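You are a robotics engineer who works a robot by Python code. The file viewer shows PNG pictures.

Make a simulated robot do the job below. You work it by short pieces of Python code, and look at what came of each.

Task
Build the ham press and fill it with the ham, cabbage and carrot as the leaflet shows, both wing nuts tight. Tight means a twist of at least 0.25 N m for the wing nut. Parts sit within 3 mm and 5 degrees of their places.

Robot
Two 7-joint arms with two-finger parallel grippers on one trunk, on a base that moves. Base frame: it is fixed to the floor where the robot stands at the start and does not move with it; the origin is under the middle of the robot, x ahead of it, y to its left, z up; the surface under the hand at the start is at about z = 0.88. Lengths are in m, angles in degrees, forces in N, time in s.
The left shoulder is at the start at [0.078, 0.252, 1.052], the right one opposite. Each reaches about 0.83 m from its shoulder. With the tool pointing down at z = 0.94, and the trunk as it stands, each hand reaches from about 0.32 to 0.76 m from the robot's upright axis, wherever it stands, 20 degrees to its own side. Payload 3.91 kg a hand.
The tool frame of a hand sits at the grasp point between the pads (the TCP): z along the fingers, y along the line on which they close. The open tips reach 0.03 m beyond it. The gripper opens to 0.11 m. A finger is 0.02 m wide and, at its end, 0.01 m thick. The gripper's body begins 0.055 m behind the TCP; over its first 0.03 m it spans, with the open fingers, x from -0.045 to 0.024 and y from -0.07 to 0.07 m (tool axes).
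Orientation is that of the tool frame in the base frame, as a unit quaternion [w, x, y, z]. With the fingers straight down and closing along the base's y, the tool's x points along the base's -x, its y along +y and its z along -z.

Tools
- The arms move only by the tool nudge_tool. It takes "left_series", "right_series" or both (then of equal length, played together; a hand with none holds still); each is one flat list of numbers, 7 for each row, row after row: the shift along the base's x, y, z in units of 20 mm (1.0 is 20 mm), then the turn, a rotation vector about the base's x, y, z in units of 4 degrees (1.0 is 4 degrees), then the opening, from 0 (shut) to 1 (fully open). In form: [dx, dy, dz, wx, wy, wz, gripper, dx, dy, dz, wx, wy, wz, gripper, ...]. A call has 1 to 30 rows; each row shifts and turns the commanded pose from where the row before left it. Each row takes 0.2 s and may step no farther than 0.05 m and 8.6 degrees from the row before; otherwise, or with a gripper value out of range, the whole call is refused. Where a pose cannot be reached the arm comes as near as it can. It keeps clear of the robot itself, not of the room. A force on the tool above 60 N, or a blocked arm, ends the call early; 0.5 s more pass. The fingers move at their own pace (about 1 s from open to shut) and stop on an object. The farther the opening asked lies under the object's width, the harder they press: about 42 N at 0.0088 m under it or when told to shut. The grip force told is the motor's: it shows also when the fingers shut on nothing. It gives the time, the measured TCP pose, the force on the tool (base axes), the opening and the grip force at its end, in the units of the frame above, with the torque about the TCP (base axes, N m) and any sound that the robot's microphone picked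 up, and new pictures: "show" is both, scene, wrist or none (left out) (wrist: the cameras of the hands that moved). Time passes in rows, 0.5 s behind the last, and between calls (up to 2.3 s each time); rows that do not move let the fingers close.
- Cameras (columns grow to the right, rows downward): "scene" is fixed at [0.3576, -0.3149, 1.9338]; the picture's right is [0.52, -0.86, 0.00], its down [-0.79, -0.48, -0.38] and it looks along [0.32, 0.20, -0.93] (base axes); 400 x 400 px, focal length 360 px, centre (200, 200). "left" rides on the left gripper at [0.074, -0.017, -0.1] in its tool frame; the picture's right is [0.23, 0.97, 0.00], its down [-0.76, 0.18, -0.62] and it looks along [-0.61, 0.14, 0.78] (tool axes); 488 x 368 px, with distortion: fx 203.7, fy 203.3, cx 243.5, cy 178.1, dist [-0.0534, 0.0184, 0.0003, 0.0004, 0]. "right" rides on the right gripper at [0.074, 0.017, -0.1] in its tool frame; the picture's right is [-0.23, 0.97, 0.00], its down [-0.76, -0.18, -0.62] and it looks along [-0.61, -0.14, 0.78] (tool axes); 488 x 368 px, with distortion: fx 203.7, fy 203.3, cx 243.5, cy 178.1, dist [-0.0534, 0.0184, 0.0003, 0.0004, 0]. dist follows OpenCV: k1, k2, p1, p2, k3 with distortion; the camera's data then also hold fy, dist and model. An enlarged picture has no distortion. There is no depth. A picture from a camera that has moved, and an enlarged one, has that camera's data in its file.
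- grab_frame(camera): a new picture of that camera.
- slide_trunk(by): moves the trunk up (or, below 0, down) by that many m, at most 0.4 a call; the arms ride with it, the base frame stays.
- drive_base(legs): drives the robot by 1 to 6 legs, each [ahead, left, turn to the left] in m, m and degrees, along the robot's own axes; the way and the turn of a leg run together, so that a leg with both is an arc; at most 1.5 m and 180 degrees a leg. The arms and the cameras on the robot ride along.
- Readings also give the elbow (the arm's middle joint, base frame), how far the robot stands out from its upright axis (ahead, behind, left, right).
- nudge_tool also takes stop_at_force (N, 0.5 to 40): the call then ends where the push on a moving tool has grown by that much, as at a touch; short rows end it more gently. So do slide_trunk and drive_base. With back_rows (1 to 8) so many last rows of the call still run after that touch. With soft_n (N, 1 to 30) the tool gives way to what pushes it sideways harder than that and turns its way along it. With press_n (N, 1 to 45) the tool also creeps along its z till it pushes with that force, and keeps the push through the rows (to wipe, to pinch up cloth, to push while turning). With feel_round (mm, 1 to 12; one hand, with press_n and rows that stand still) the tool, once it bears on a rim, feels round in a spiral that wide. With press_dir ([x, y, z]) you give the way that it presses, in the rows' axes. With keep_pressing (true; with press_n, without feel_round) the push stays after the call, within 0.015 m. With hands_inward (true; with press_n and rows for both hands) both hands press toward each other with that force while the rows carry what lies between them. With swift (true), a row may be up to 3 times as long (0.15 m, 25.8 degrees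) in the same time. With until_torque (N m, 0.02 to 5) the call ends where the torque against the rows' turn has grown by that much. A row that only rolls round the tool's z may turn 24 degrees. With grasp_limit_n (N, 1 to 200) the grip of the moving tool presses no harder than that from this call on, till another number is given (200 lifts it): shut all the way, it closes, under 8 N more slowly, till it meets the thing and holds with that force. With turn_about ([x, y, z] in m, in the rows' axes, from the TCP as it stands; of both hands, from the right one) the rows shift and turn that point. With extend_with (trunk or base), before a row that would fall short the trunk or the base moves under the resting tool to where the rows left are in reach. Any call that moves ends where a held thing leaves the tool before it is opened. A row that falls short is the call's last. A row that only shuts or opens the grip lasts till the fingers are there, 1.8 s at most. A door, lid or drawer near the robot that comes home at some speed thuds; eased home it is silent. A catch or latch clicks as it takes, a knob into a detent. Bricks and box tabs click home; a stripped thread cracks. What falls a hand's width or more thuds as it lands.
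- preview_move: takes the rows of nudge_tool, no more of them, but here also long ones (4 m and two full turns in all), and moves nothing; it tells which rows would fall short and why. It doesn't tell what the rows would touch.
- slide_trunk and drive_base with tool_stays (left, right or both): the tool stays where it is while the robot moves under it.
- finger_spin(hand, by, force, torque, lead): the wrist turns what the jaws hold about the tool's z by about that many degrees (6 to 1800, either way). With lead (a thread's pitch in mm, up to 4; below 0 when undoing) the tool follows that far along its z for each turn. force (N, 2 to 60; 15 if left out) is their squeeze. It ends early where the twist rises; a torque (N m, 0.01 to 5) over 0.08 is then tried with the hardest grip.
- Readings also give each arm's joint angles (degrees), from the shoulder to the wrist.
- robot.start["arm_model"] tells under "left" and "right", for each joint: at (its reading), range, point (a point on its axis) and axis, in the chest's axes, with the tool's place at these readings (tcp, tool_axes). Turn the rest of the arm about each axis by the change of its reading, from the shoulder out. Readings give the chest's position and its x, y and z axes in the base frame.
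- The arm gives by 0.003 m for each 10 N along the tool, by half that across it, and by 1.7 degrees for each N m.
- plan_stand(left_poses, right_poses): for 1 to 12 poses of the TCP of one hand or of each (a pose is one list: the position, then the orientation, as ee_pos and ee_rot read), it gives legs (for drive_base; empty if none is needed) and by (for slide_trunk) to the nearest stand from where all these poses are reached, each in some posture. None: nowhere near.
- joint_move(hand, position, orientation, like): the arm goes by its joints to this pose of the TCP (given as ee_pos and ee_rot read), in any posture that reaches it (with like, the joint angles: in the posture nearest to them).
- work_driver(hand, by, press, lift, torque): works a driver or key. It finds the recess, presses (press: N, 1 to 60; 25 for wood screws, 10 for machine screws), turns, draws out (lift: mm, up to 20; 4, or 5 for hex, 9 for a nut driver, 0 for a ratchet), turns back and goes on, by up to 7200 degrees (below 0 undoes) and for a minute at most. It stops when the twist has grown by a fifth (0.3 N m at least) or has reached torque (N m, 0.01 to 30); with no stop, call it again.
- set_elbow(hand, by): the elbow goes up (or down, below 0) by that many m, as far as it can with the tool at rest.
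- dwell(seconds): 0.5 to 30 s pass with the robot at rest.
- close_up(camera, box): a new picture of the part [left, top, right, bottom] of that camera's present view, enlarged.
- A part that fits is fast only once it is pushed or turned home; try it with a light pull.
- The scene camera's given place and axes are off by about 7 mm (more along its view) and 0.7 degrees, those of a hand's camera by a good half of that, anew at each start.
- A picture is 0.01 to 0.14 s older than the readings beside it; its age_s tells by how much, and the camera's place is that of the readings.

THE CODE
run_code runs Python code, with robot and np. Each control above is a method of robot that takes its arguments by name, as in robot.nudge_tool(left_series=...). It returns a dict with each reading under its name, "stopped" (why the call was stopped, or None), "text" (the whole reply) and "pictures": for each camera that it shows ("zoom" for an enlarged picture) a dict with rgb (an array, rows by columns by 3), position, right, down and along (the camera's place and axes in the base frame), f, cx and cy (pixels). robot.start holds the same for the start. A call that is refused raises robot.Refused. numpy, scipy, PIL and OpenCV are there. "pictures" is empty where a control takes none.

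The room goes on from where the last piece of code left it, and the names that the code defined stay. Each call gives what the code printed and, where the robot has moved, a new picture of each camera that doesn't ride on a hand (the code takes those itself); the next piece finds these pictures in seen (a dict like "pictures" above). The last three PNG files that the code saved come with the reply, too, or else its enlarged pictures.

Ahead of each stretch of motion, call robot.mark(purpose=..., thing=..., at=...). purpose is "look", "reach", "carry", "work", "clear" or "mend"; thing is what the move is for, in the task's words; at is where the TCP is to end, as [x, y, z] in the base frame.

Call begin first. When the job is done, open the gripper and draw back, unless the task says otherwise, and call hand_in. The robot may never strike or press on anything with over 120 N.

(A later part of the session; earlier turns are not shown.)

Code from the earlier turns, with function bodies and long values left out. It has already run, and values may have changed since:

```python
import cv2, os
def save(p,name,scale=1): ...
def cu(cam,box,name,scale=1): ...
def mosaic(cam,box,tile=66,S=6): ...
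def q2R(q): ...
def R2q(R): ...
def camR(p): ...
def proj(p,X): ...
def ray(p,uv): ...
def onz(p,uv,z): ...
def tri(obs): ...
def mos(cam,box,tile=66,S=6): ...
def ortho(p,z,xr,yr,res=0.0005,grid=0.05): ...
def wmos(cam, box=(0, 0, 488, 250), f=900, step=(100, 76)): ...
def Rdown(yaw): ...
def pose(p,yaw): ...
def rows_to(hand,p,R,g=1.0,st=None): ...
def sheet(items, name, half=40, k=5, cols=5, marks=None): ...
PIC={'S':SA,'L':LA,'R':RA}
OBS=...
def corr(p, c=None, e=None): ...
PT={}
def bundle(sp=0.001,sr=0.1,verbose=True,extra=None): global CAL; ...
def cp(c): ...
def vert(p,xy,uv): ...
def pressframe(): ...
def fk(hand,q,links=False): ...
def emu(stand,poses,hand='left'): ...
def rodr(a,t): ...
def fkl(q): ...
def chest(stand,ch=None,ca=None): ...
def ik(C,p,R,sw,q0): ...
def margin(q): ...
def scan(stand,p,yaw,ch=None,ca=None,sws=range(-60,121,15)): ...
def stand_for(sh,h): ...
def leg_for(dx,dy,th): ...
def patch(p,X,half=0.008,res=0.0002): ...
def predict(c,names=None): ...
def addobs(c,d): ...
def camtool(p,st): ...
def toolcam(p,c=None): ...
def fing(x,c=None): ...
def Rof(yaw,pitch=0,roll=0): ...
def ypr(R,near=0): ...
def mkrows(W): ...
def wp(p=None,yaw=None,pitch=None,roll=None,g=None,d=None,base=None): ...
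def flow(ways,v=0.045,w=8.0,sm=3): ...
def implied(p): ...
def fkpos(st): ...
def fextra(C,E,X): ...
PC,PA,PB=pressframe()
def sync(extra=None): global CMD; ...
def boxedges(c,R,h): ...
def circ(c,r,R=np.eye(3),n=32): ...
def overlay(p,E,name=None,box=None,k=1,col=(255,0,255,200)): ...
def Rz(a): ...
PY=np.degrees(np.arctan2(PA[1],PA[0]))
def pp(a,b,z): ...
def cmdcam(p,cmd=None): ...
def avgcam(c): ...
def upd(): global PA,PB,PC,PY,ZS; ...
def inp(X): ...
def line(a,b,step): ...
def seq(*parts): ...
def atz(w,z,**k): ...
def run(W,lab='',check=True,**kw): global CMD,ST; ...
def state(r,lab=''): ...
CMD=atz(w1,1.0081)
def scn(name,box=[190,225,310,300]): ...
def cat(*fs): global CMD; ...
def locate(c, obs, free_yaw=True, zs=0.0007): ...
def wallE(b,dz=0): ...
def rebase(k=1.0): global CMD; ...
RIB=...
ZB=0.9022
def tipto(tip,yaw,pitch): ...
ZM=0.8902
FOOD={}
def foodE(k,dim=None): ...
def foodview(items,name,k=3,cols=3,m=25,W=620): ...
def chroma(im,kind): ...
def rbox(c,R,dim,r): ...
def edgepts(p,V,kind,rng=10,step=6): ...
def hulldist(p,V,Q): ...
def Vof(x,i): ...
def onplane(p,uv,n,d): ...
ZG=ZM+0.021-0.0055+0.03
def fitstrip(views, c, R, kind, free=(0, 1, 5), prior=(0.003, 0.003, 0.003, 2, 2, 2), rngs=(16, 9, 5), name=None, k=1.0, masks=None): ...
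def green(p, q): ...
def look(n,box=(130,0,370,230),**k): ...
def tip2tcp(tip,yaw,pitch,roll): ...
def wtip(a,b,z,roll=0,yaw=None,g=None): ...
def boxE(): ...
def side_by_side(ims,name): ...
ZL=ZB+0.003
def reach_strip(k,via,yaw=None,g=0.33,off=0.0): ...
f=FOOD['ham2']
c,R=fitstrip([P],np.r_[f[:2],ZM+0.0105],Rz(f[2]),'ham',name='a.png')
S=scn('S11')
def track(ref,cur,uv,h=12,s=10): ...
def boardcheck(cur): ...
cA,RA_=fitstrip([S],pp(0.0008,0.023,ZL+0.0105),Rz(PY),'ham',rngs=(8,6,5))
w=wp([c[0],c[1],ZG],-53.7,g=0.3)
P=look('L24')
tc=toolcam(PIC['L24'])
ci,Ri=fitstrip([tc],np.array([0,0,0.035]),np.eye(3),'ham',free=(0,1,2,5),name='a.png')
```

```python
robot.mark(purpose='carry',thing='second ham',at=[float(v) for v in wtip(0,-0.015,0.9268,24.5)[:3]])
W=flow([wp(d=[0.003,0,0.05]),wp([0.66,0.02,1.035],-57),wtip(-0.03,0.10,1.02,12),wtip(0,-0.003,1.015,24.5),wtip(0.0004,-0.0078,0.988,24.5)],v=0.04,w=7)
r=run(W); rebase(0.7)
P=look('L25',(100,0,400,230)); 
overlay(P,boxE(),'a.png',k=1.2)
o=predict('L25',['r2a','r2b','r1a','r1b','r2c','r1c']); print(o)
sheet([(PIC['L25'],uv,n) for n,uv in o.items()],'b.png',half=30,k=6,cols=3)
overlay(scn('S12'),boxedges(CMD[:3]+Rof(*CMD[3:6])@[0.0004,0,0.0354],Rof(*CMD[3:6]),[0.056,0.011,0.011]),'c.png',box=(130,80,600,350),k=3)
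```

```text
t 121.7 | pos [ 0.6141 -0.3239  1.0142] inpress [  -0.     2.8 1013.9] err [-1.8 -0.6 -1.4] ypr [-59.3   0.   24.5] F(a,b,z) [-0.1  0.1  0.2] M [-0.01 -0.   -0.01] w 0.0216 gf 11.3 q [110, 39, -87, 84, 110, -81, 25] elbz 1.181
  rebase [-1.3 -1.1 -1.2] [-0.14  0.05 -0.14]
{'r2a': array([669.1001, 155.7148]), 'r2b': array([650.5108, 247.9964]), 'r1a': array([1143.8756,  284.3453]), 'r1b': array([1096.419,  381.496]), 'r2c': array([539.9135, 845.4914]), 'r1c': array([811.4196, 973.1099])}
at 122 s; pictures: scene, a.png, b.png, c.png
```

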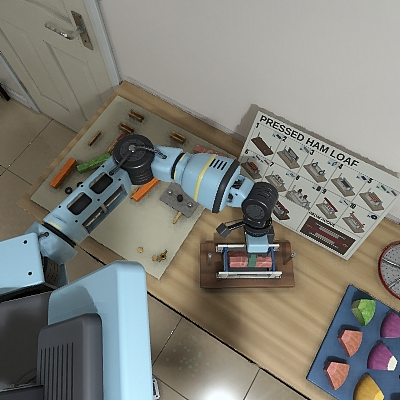

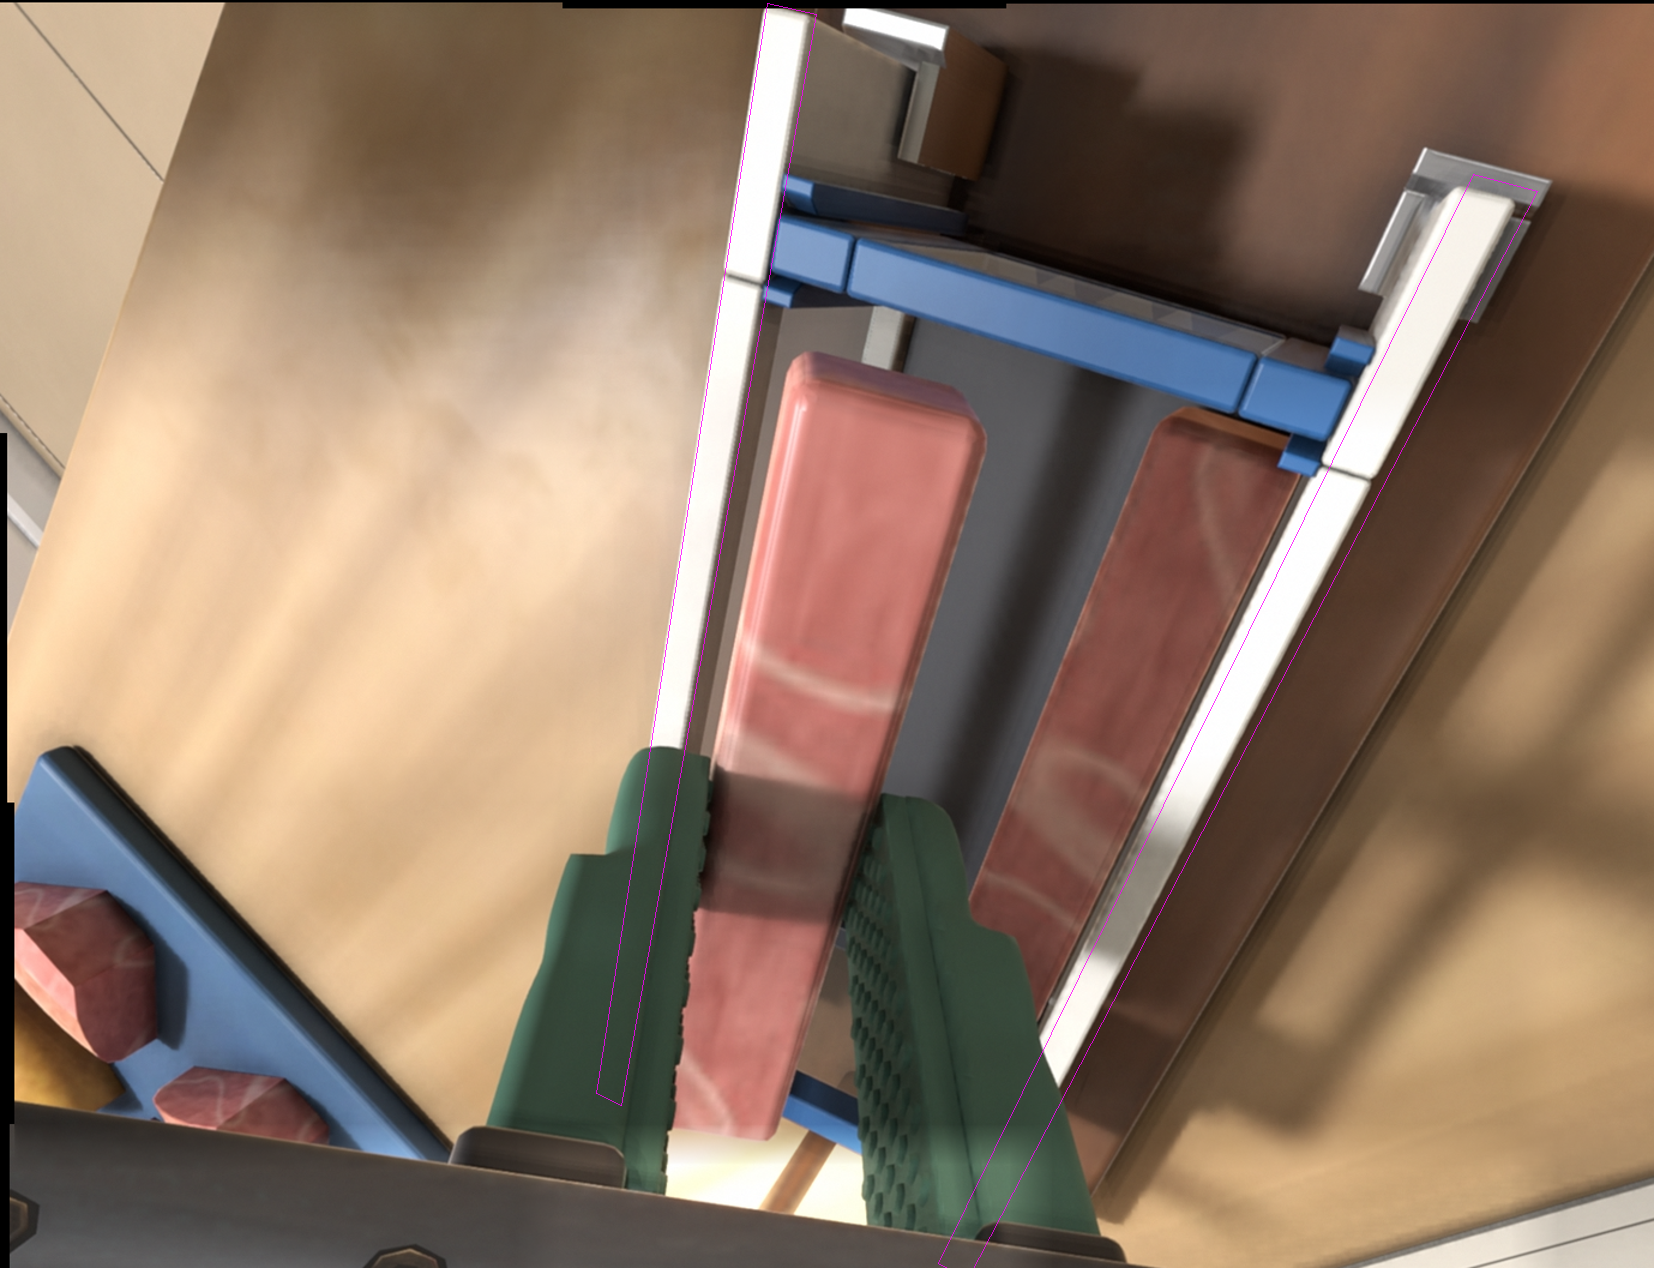

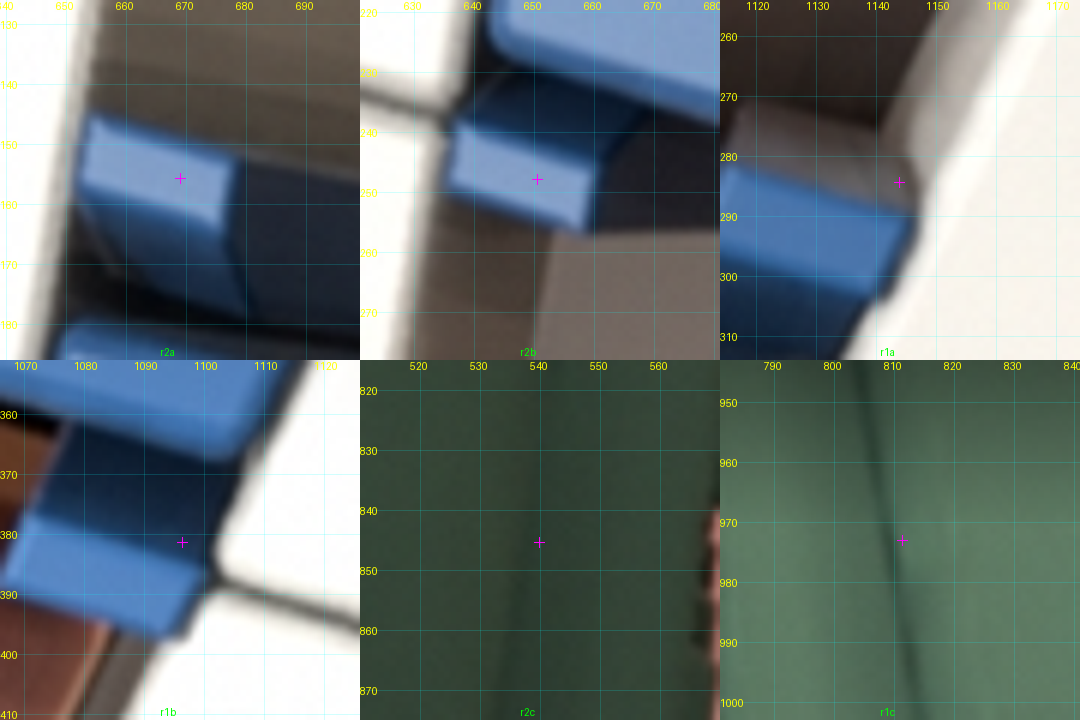

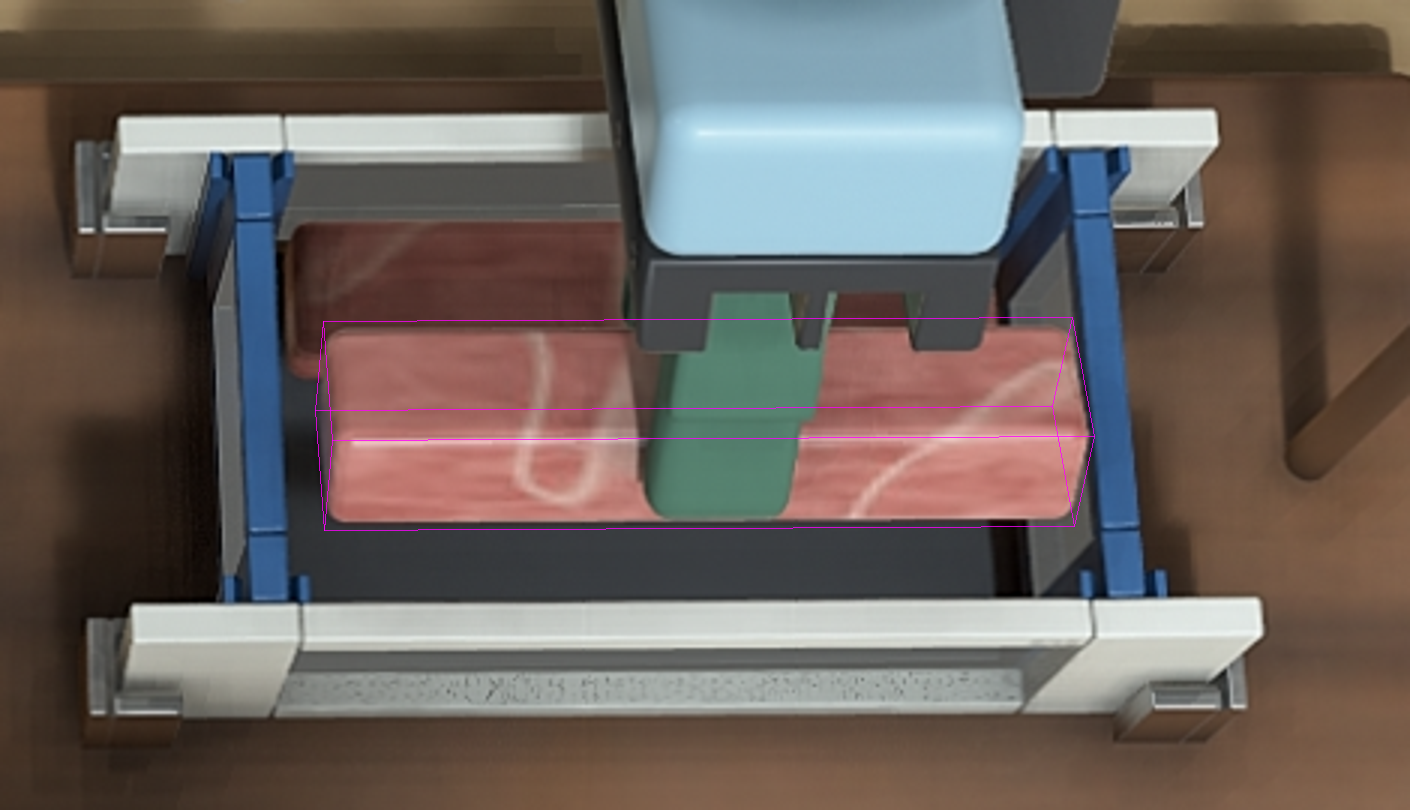

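```python
for k in RIB:
    OBS.pop(k,None); a=inp(PT[k])[0]/1000; t=(a+0.085)/0.17
    if k[1]=='1': PT[k]=PT[k]+0.0008*PA+(-0.00069+0.00023*t)*PB
    else: PT[k]=PT[k]-0.00017*PA+(0.00012+0.00034*t)*PB
m=locate('L25',dict(r2a=(665.3,154.5),r2b=(648,247.3),r1b=(1083,387),r1a=(1127,292.5)))
print('cmd',inp(CMD[:3]))
CMD[:3]=0.7*m[:3]+0.3*CMD[:3]
w1=wtip(0.0007,-0.0137,0.937,24.5); w2=wtip(0.0007,-0.0150,0.9272,24.5)
r=run(seq((w1,0.005),(w2,0.002)),stop_at_force=3)
P=look('L26',(100,0,400,230)); overlay(P,boxE(),'a.png',k=1.0)
overlay(scn('S12'),boxedges(CMD[:3]+Rof(*CMD[3:6])@[0.0004,0,0.0354],Rof(*CMD[3:6]),[0.056,0.011,0.011]),'c.png',box=(130,80,600,350),k=3)
```

```text
located [   0.4    4.1 1014.3] [ 0.06  0.02 24.42] res [ 0.5  0.6 -0.6 -0.  -1.1  0.4  1.1 -0.9]
cmd [   0.6    3.5 1014.5]
 t 125.2 | pos [ 0.6079 -0.3272  0.9546] inpress [ -0.2  -3.9 954.3] err [-1.6  0.1 -0.2] ypr [-59.2   0.   24.5] F(a,b,z) [-0.7 -0.4 -1.4] M [0.01 0.01 0.  ] w 0.0216 gf 11.3 q [105, 38, -90, 83, 108, -75, 23] elbz 1.1516
at 125 s; pictures: scene, a.png, c.png
```

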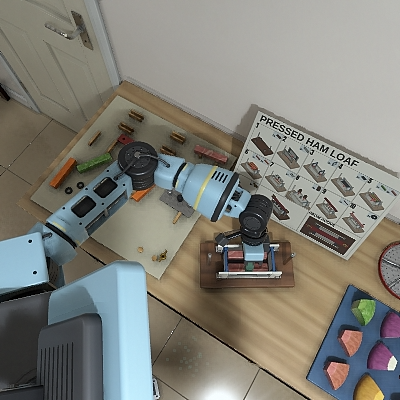

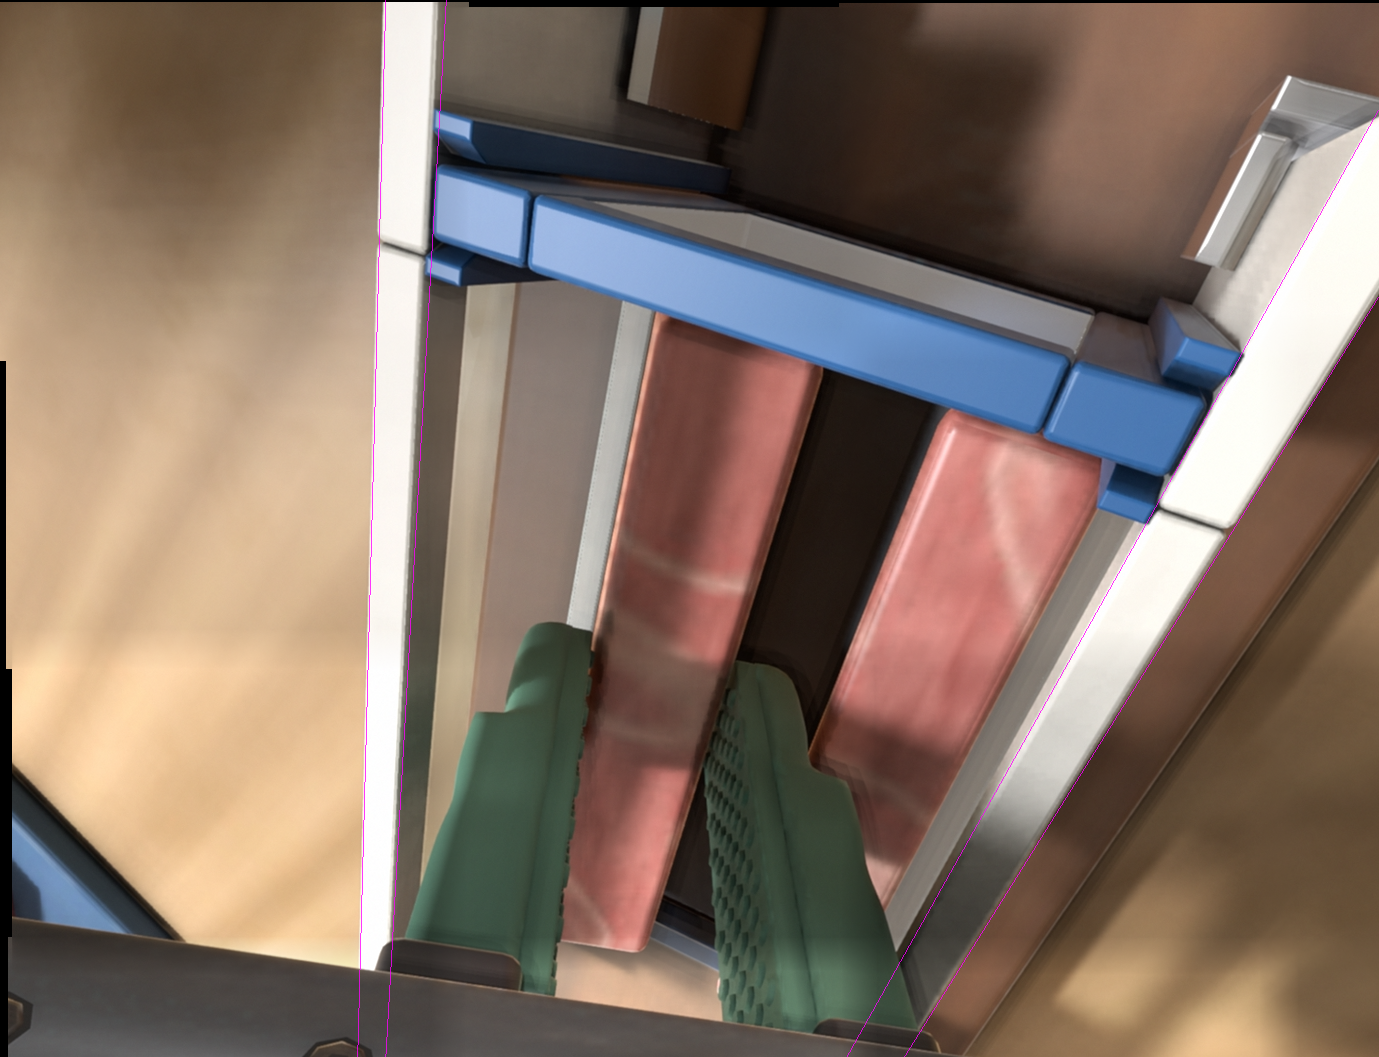

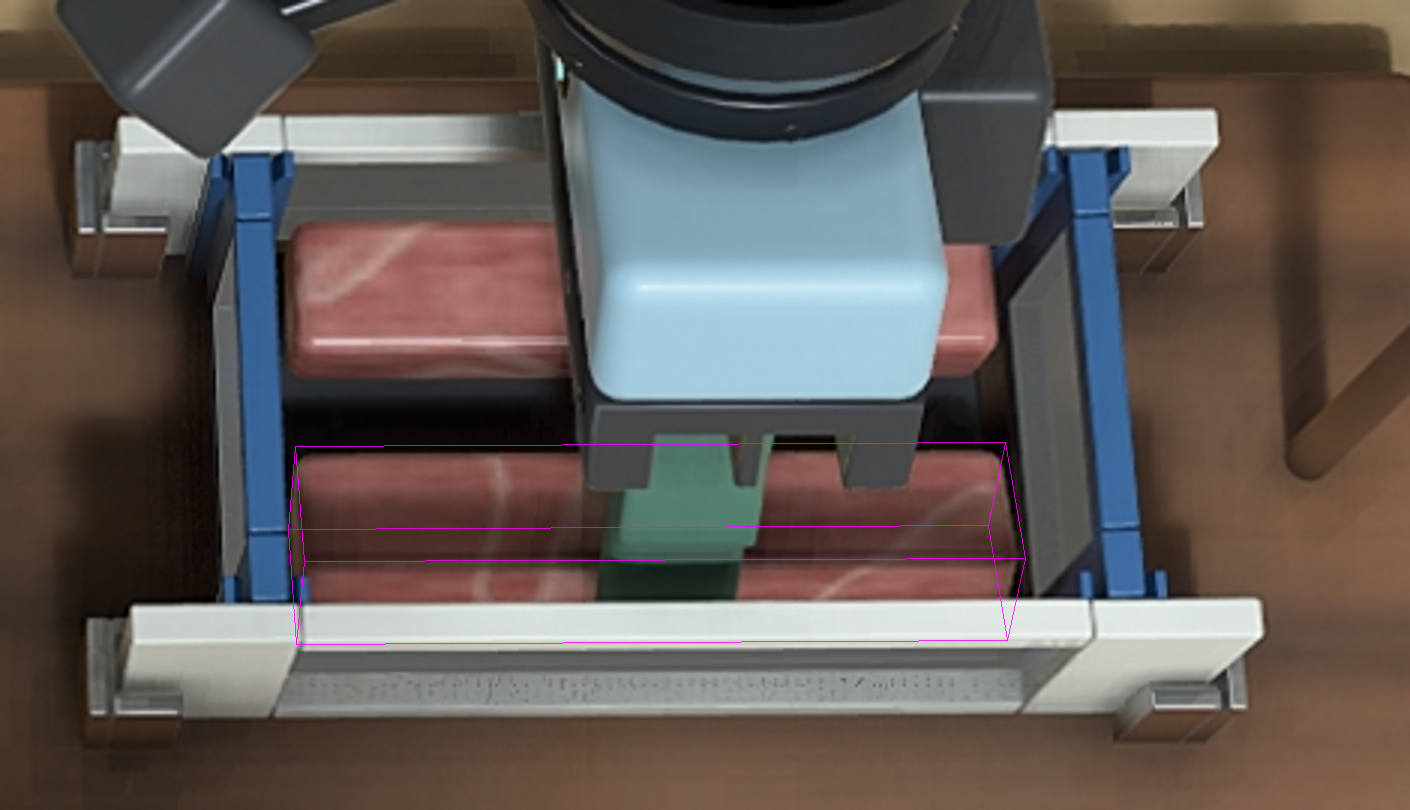

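```python
robot.mark(purpose='clear',thing='second ham',at=[float(v) for v in wtip(0,-0.003,0.985,24.5)[:3]])
r=run([wp(g=0.229)])
r=run(flow([wp(d=0.0025*PB+[0,0,0.014]),wp(d=0.012*PB+[0,0,0.055])],v=0.012,sm=2)[:-1])
robot.mark(purpose='reach',thing='cabbage',at=[FOOD['cab'][0],FOOD['cab'][1],ZG])
p=reach_strip('cab',[wtip(0,0.01,1.015,18,g=0.25),wtip(-0.04,0.11,1.02,5,g=0.33),wp([0.67,0.14,1.02],-42,0,0,0.33)])
P=look('L27'); f=FOOD['cab']
c,R=fitstrip([P],np.r_[f[:2],ZM+0.0105],Rz(f[2]),'cab',name='a.png'); print(c,CMD)
def stripE(a,b,layer,col=(0,255,255,200)): return [(p_,q_,col) for p_,q_ in boxedges(pp(a,b,ZL+0.011+0.022*layer),Rz(PY),[0.056,0.011,0.011])]
S=scn('S13'); overlay(S,boxE()+stripE(0,0.023,0)+stripE(0,-0.023,0),'b.png',box=(130,80,600,350),k=3.5); boardcheck(S)
```

```text
t 125.7 | pos [ 0.6082 -0.3266  0.9535] inpress [ -0.4  -3.3 953.3] err [-1.2  0.6 -1.2] ypr [-59.2  -0.1  24.5] F(a,b,z) [-0.3  0.7  0.5] M [ 0.07 -0.02 -0.01] w 0.0254 gf 0.1 q [105, 38, -90, 83, 108, -75, 23] elbz 1.1516
 t 127.1 | pos [ 0.6191 -0.3215  1.0032] inpress [   0.8    8.4 1002.9] err [ 0.3  0.  -1.1] ypr [-59.2  -0.1  24.5] F(a,b,z) [-0.1 -0.1  1.3] M [-0.03  0.01  0.02] w 0.0254 gf 0.1 q [108, 40, -87, 83, 110, -80, 24] elbz 1.1708
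 t 131.3 | pos [0.6507 0.2555 0.9355] inpress [-477.5  331.8  935.4] err [-1.9  0.7 -1.3] ypr [-32.9   0.   -0. ] F(a,b,z) [-0.2  0.1  0.6] M [0.01 0.   0.03] w 0.0368 gf 0.0 q [118, 123, -104, 112, 83, -84, -2] elbz 1.1612
  rebase [-1.5  0.1 -1. ] [ 0.02  0.04 -0.18]
  strip fit d(mm,deg) [-0.29 -0.99  0.    0.    0.   -0.54] n [5] med 0.24
[0.6521 0.2537 0.9007] [  0.6517   0.2544   0.9359 -32.8276   0.       0.       0.33  ]
rod1 [0.0, -0.0] 1.00 | rod2 [0.0, -0.0] 1.00 | s1 [0.0, -0.0] 0.96 | s3 [0.0, -0.0] 0.90 | s2 [0.0, -0.0] 1.00 | s4 [0.0, 0.12] 0.93 | cornerNL [0.0, -0.0] 1.00 | cornerNR [0.0, -0.0] 1.00 | cornerFR [0.0, -0.0] 1.00 | w1L [0.8, -0.69] 1.00 | w1R [0.8, -0.46] 1.00 | w2L [-0.12, 0.12] 1.00 | w2R [-0.12, 0.46] 1.00 |
at 131 s; pictures: scene, a.png, b.png
```

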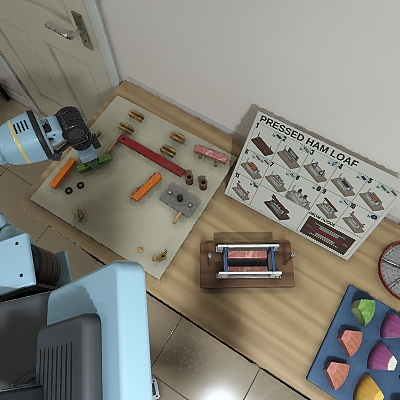

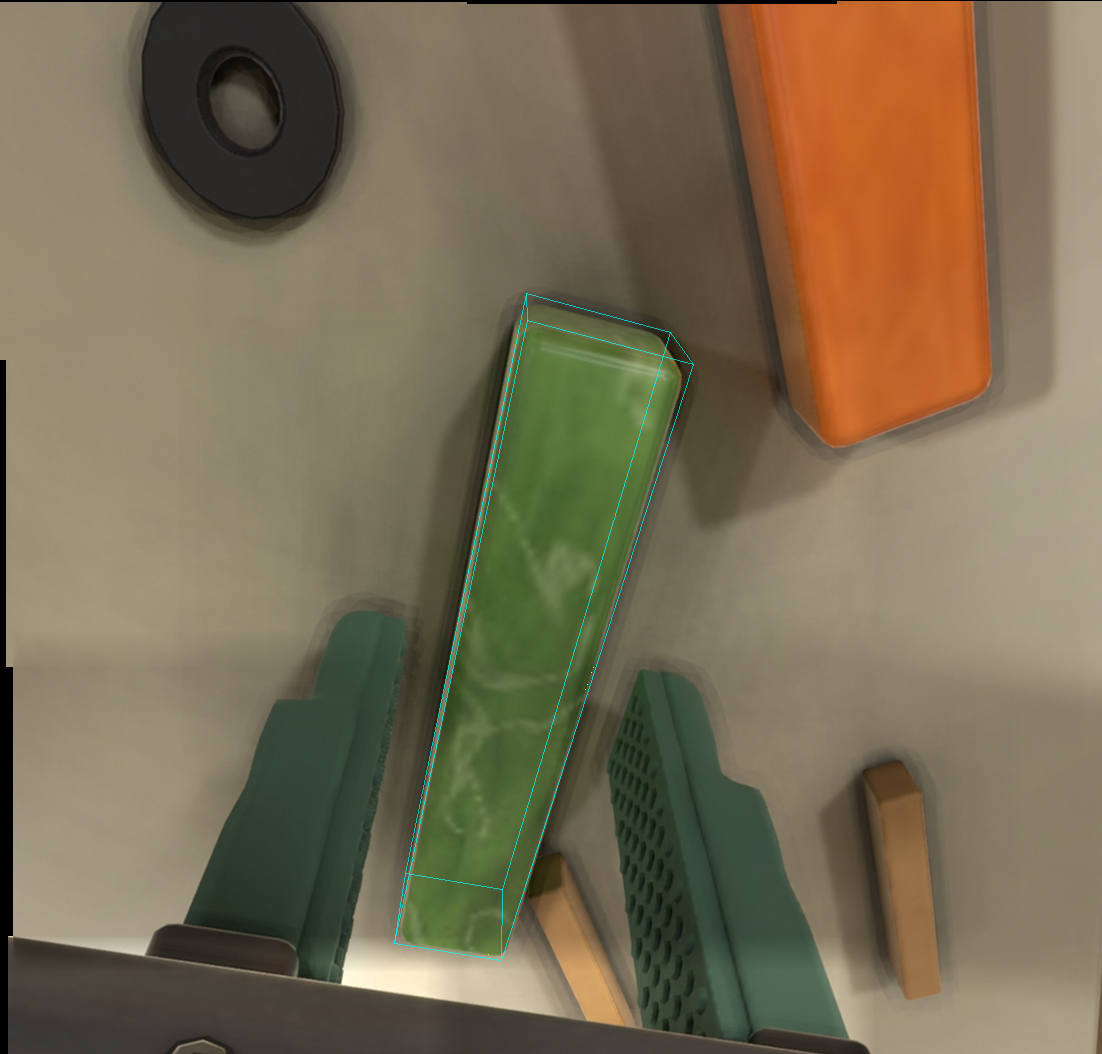

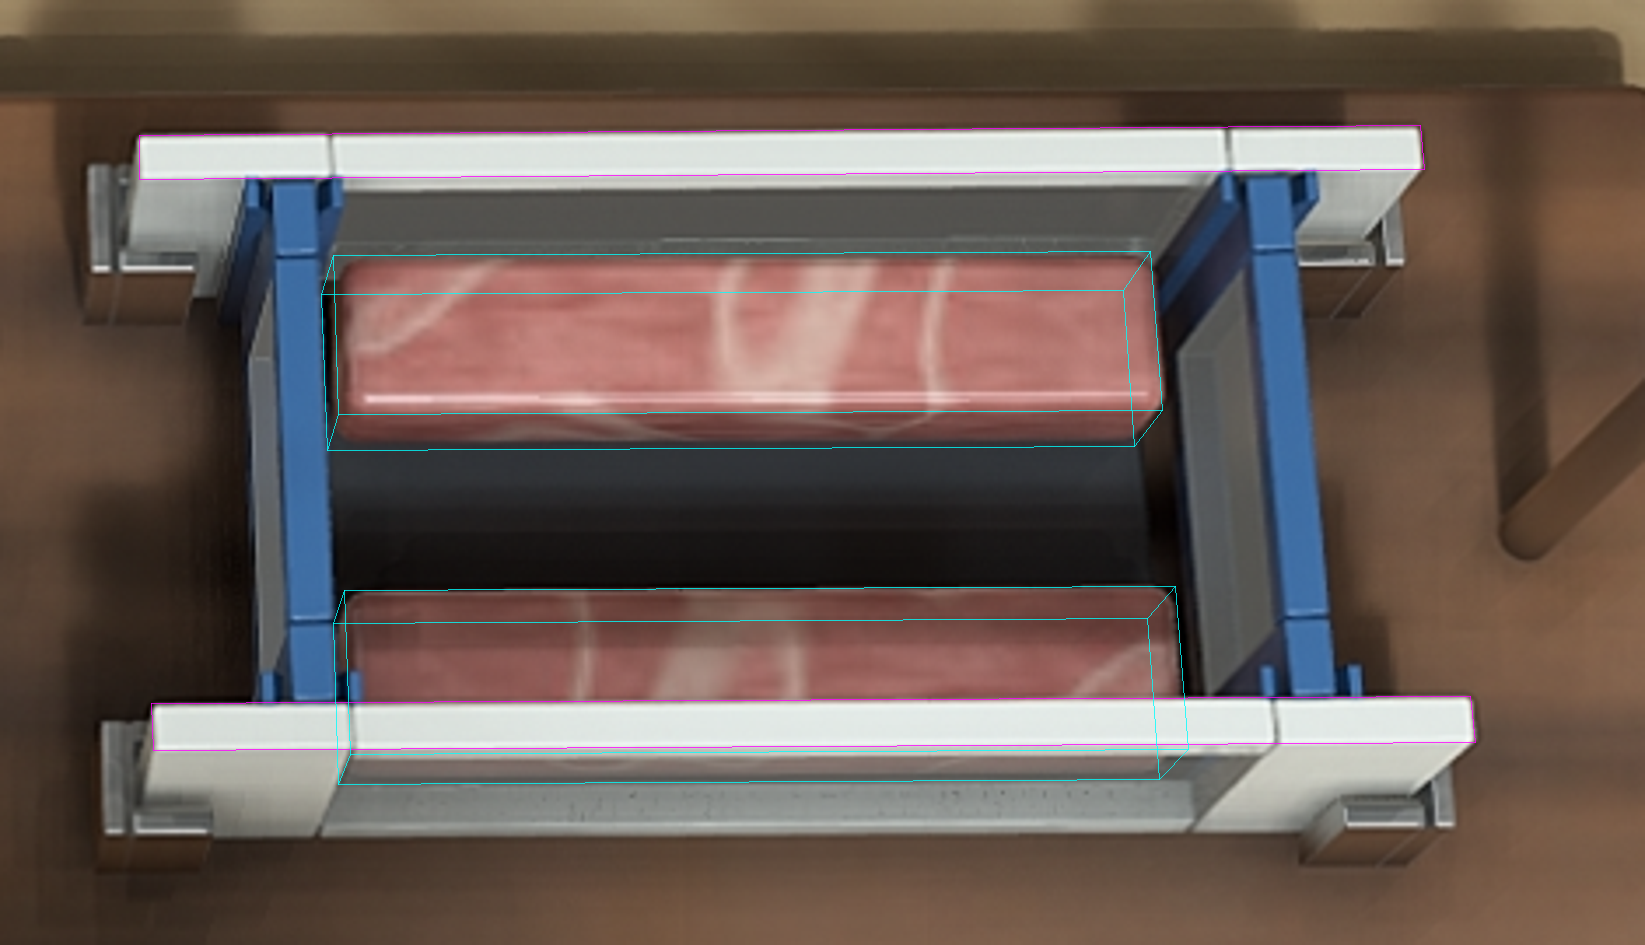

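```python
r=run([wp(g=0)],grasp_limit_n=10)
P=look('L28'); tc=toolcam(PIC['L28']); u=proj(tc,[0,0,0.03])[0]
im1=overlay(tc,boxedges([0,0,0.035],np.eye(3),[0.056,0.011,0.011]),box=(u[0]-160,u[1]-420,u[0]+220,u[1]+300),k=1.5,col=(255,0,255,150))
robot.mark(purpose='carry',thing='cabbage',at=[float(v) for v in pp(0,0,0.9577)])
W=flow([wp(d=[0.0,0,0.05]),wp([0.67,0.1,1.04],-42),wp(pp(-0.03,0.10,1.045),PY+2),wp(pp(0,0.002,1.04),PY),wp(pp(0,0,1.01),PY),wp(pp(0,0,0.978),PY)],v=0.04,w=7)
r=run(W); rebase(0.7)
P=look('L29',(100,0,400,230)); tc=toolcam(PIC['L29']); u=proj(tc,[0,0,0.03])[0]
im2=overlay(tc,boxedges([0,0,0.035],np.eye(3),[0.056,0.011,0.011]),box=(u[0]-160,u[1]-420,u[0]+220,u[1]+300),k=1.5,col=(255,0,255,150))
side_by_side([im1,im2],'c.png')
overlay(P,boxE()+stripE(0,0.0233,0)+stripE(0,-0.023,0),'a.png',k=1.2)
o=predict('L29',['r2a','r2b','r1a','r1b']); print(o)
sheet([(PIC['L29'],uv,n) for n,uv in o.items()],'b.png',half=30,k=6,cols=4)
```

```text
t 132.7 | pos [0.6507 0.2555 0.9354] inpress [-477.3  331.6  935.1] err [-0.8  0.3 -0.8] ypr [-32.9   0.   -0.1] F(a,b,z) [ 0.   0.  -0.1] M [-0.    0.01  0.01] w 0.0214 gf 10.9 q [118, 123, -104, 112, 83, -84, -2] elbz 1.1612
 t 137.3 | pos [ 0.6121 -0.3259  0.9778] inpress [  1.2   0.  977.9] err [ 0.6 -1.  -0.1] ypr [-58.9  -0.   -0.2] F(a,b,z) [0.6 0.2 0. ] M [-0.01 -0.   -0.01] w 0.0213 gf 10.4 q [112, 32, -94, 89, 91, -86, 38] elbz 1.19
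  rebase [ 1.1 -0.9  0.2] [ 0.31 -0.12 -0.26]
{'r2a': array([476.2843, 108.0675]), 'r2b': array([463.6864, 243.5934]), 'r1a': array([1095.8457,  281.2749]), 'r1b': array([1043.3991,  394.6343])}
at 137 s; pictures: scene, c.png, a.png, b.png
```

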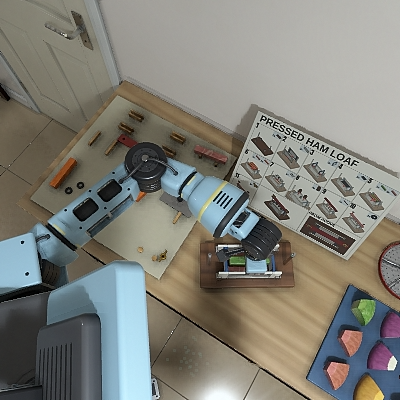

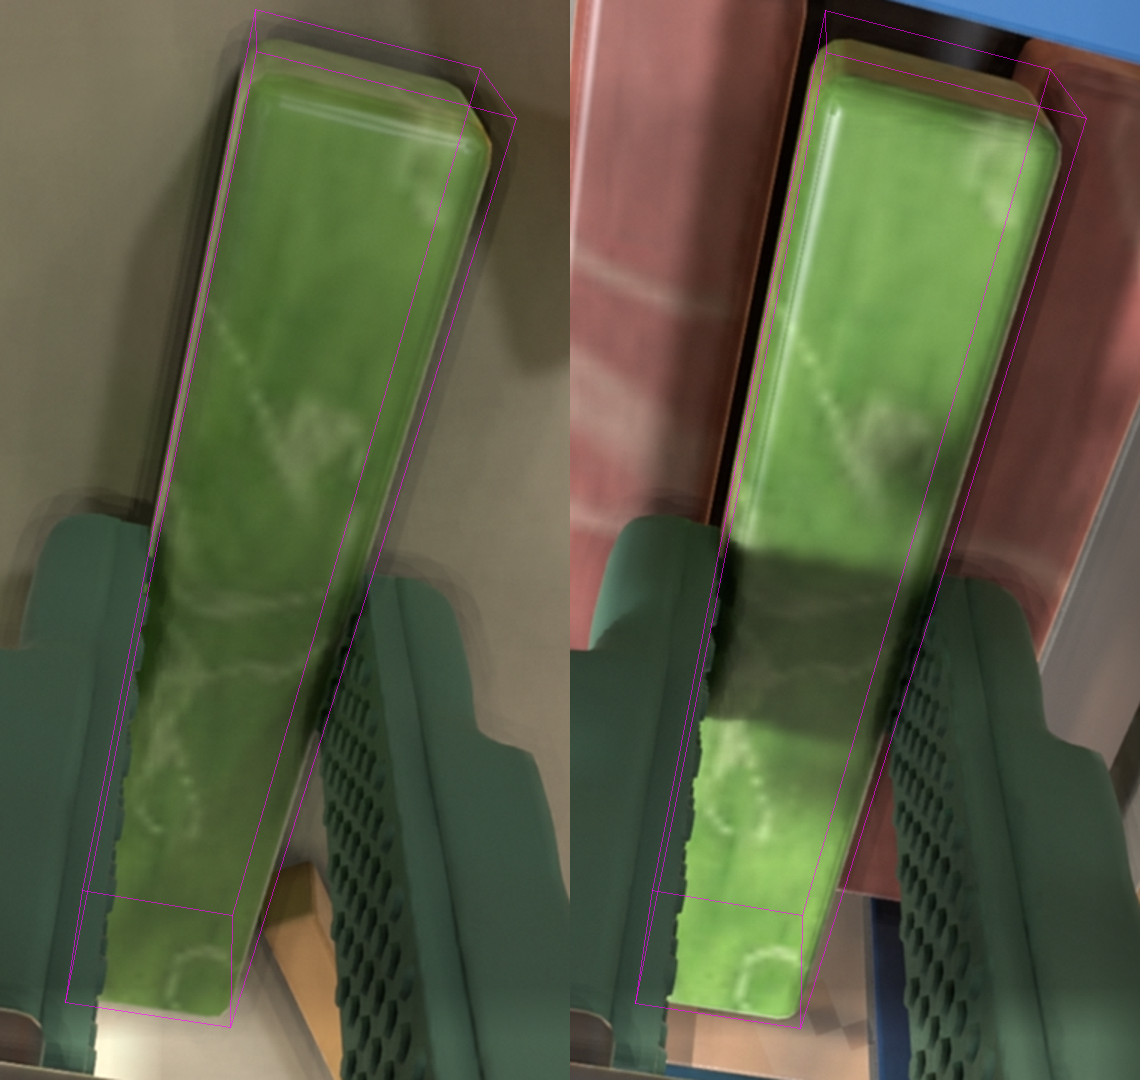

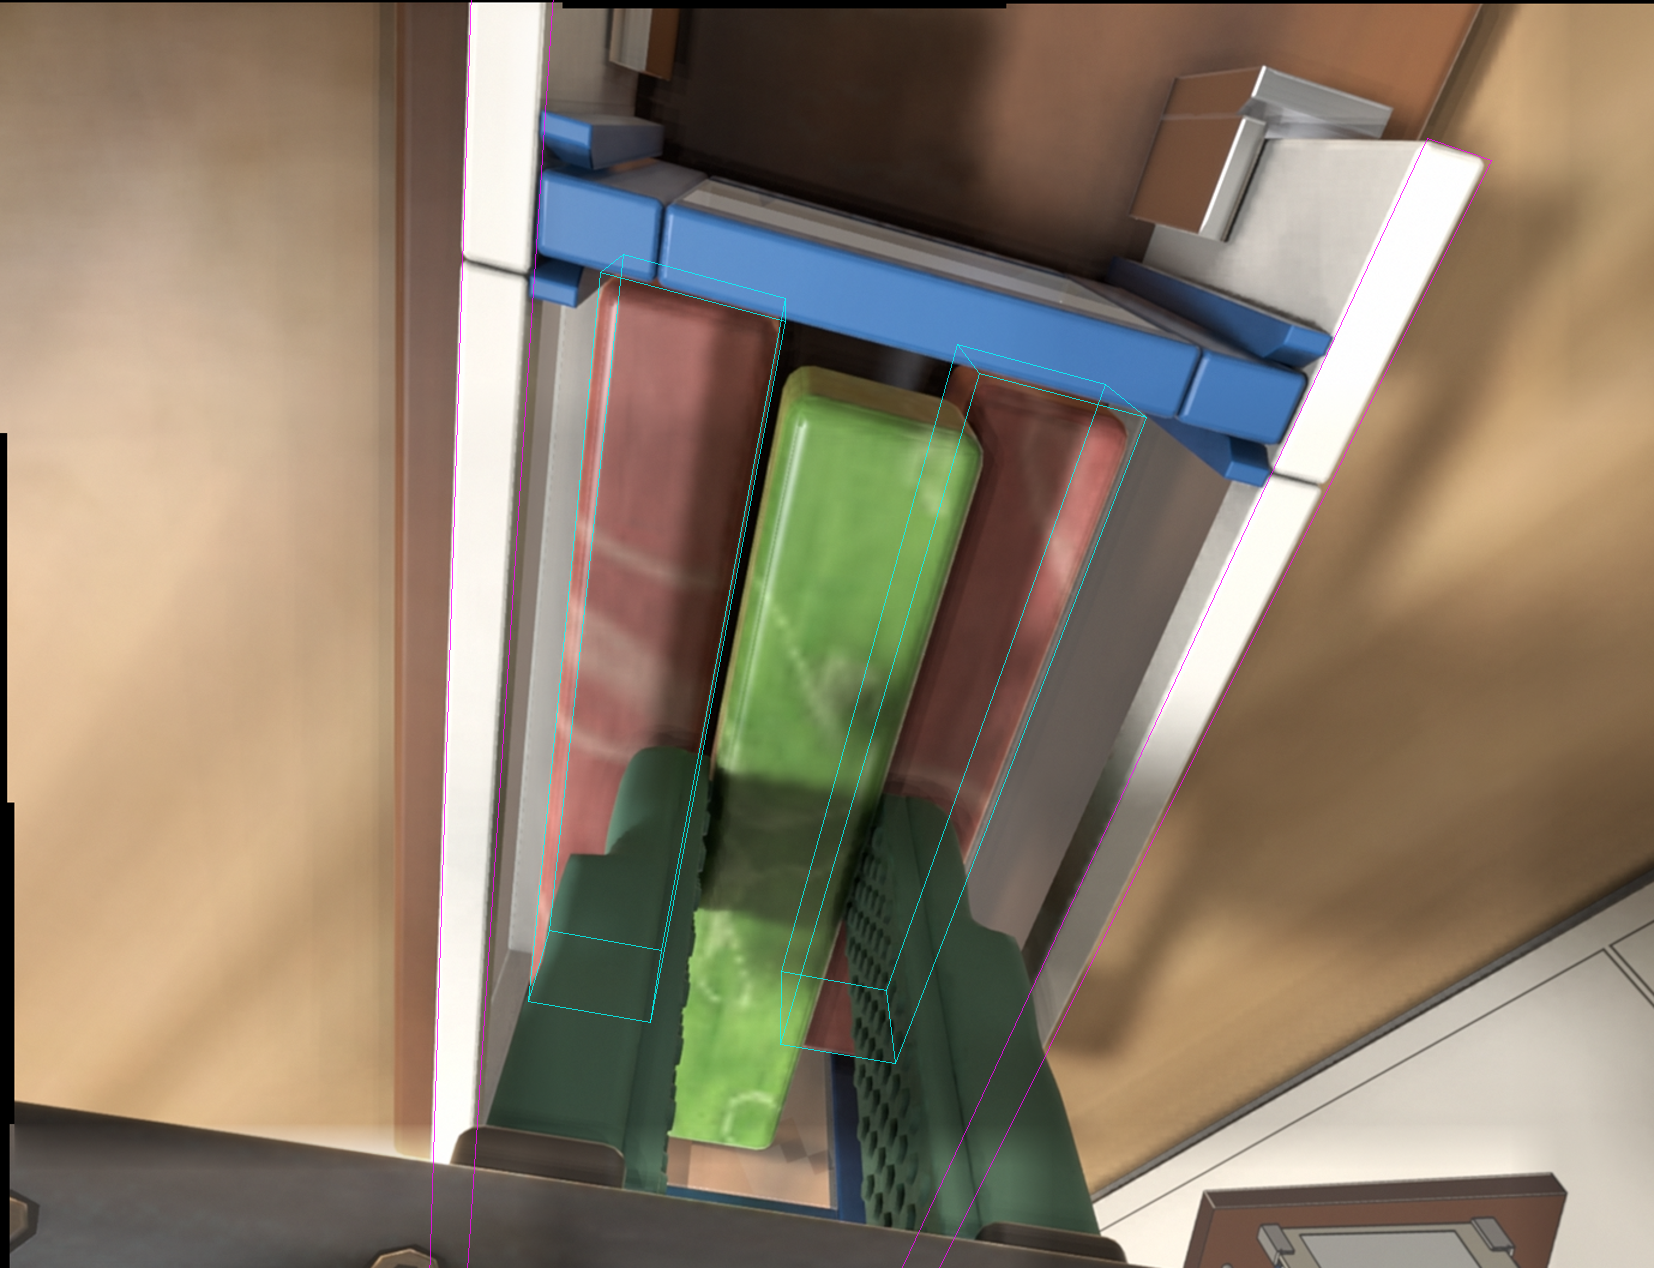

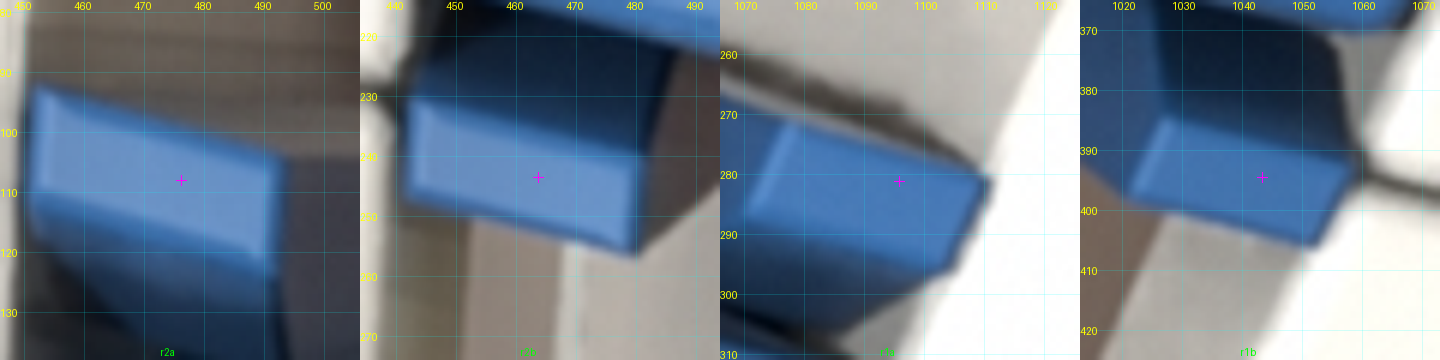

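```python
m=locate('L29',dict(r2a=(472,108),r2b=(461.5,243.5),r1a=(1090,284),r1b=(1039.5,395.5)))
CMD[:3]=0.7*m[:3]+0.3*CMD[:3]
w1=wp(pp(-0.0005,0.0,0.975),PY-0.15)
r=run(seq((w1,0.003),(atz(w1,0.970),0.002),(atz(w1,0.958),0.003)),stop_at_force=3)
P=look('L30',(100,0,400,230)); overlay(P,boxE()+stripE(0,0.0233,0)+stripE(0,-0.023,0),'a.png',k=1.0)
```

```text
located [  1.    1.  978.5] [ 0.3  -0.06 -0.13] res [ 1.   0.4 -1.1  0.1  0.8 -0.9 -0.9  0.4]
 t 140.2 | pos [ 0.611  -0.3246  0.9574] inpress [ -0.6   0.2 958. ] err [0.1 0.2 0. ] ypr [-59.5  -0.1  -0.1] F(a,b,z) [ 0.1 -0.5 -0.9] M [0.   0.   0.01] w 0.0213 gf 10.9 q [110, 33, -95, 89, 89, -84, 38] elbz 1.1795
   STOP stopped in row 10 (left hand): the force on the tool changed by as much as was asked; the commanded pose now lies on the row's line, as far along as the tool got
at 140 s; pictures: scene, a.png
```

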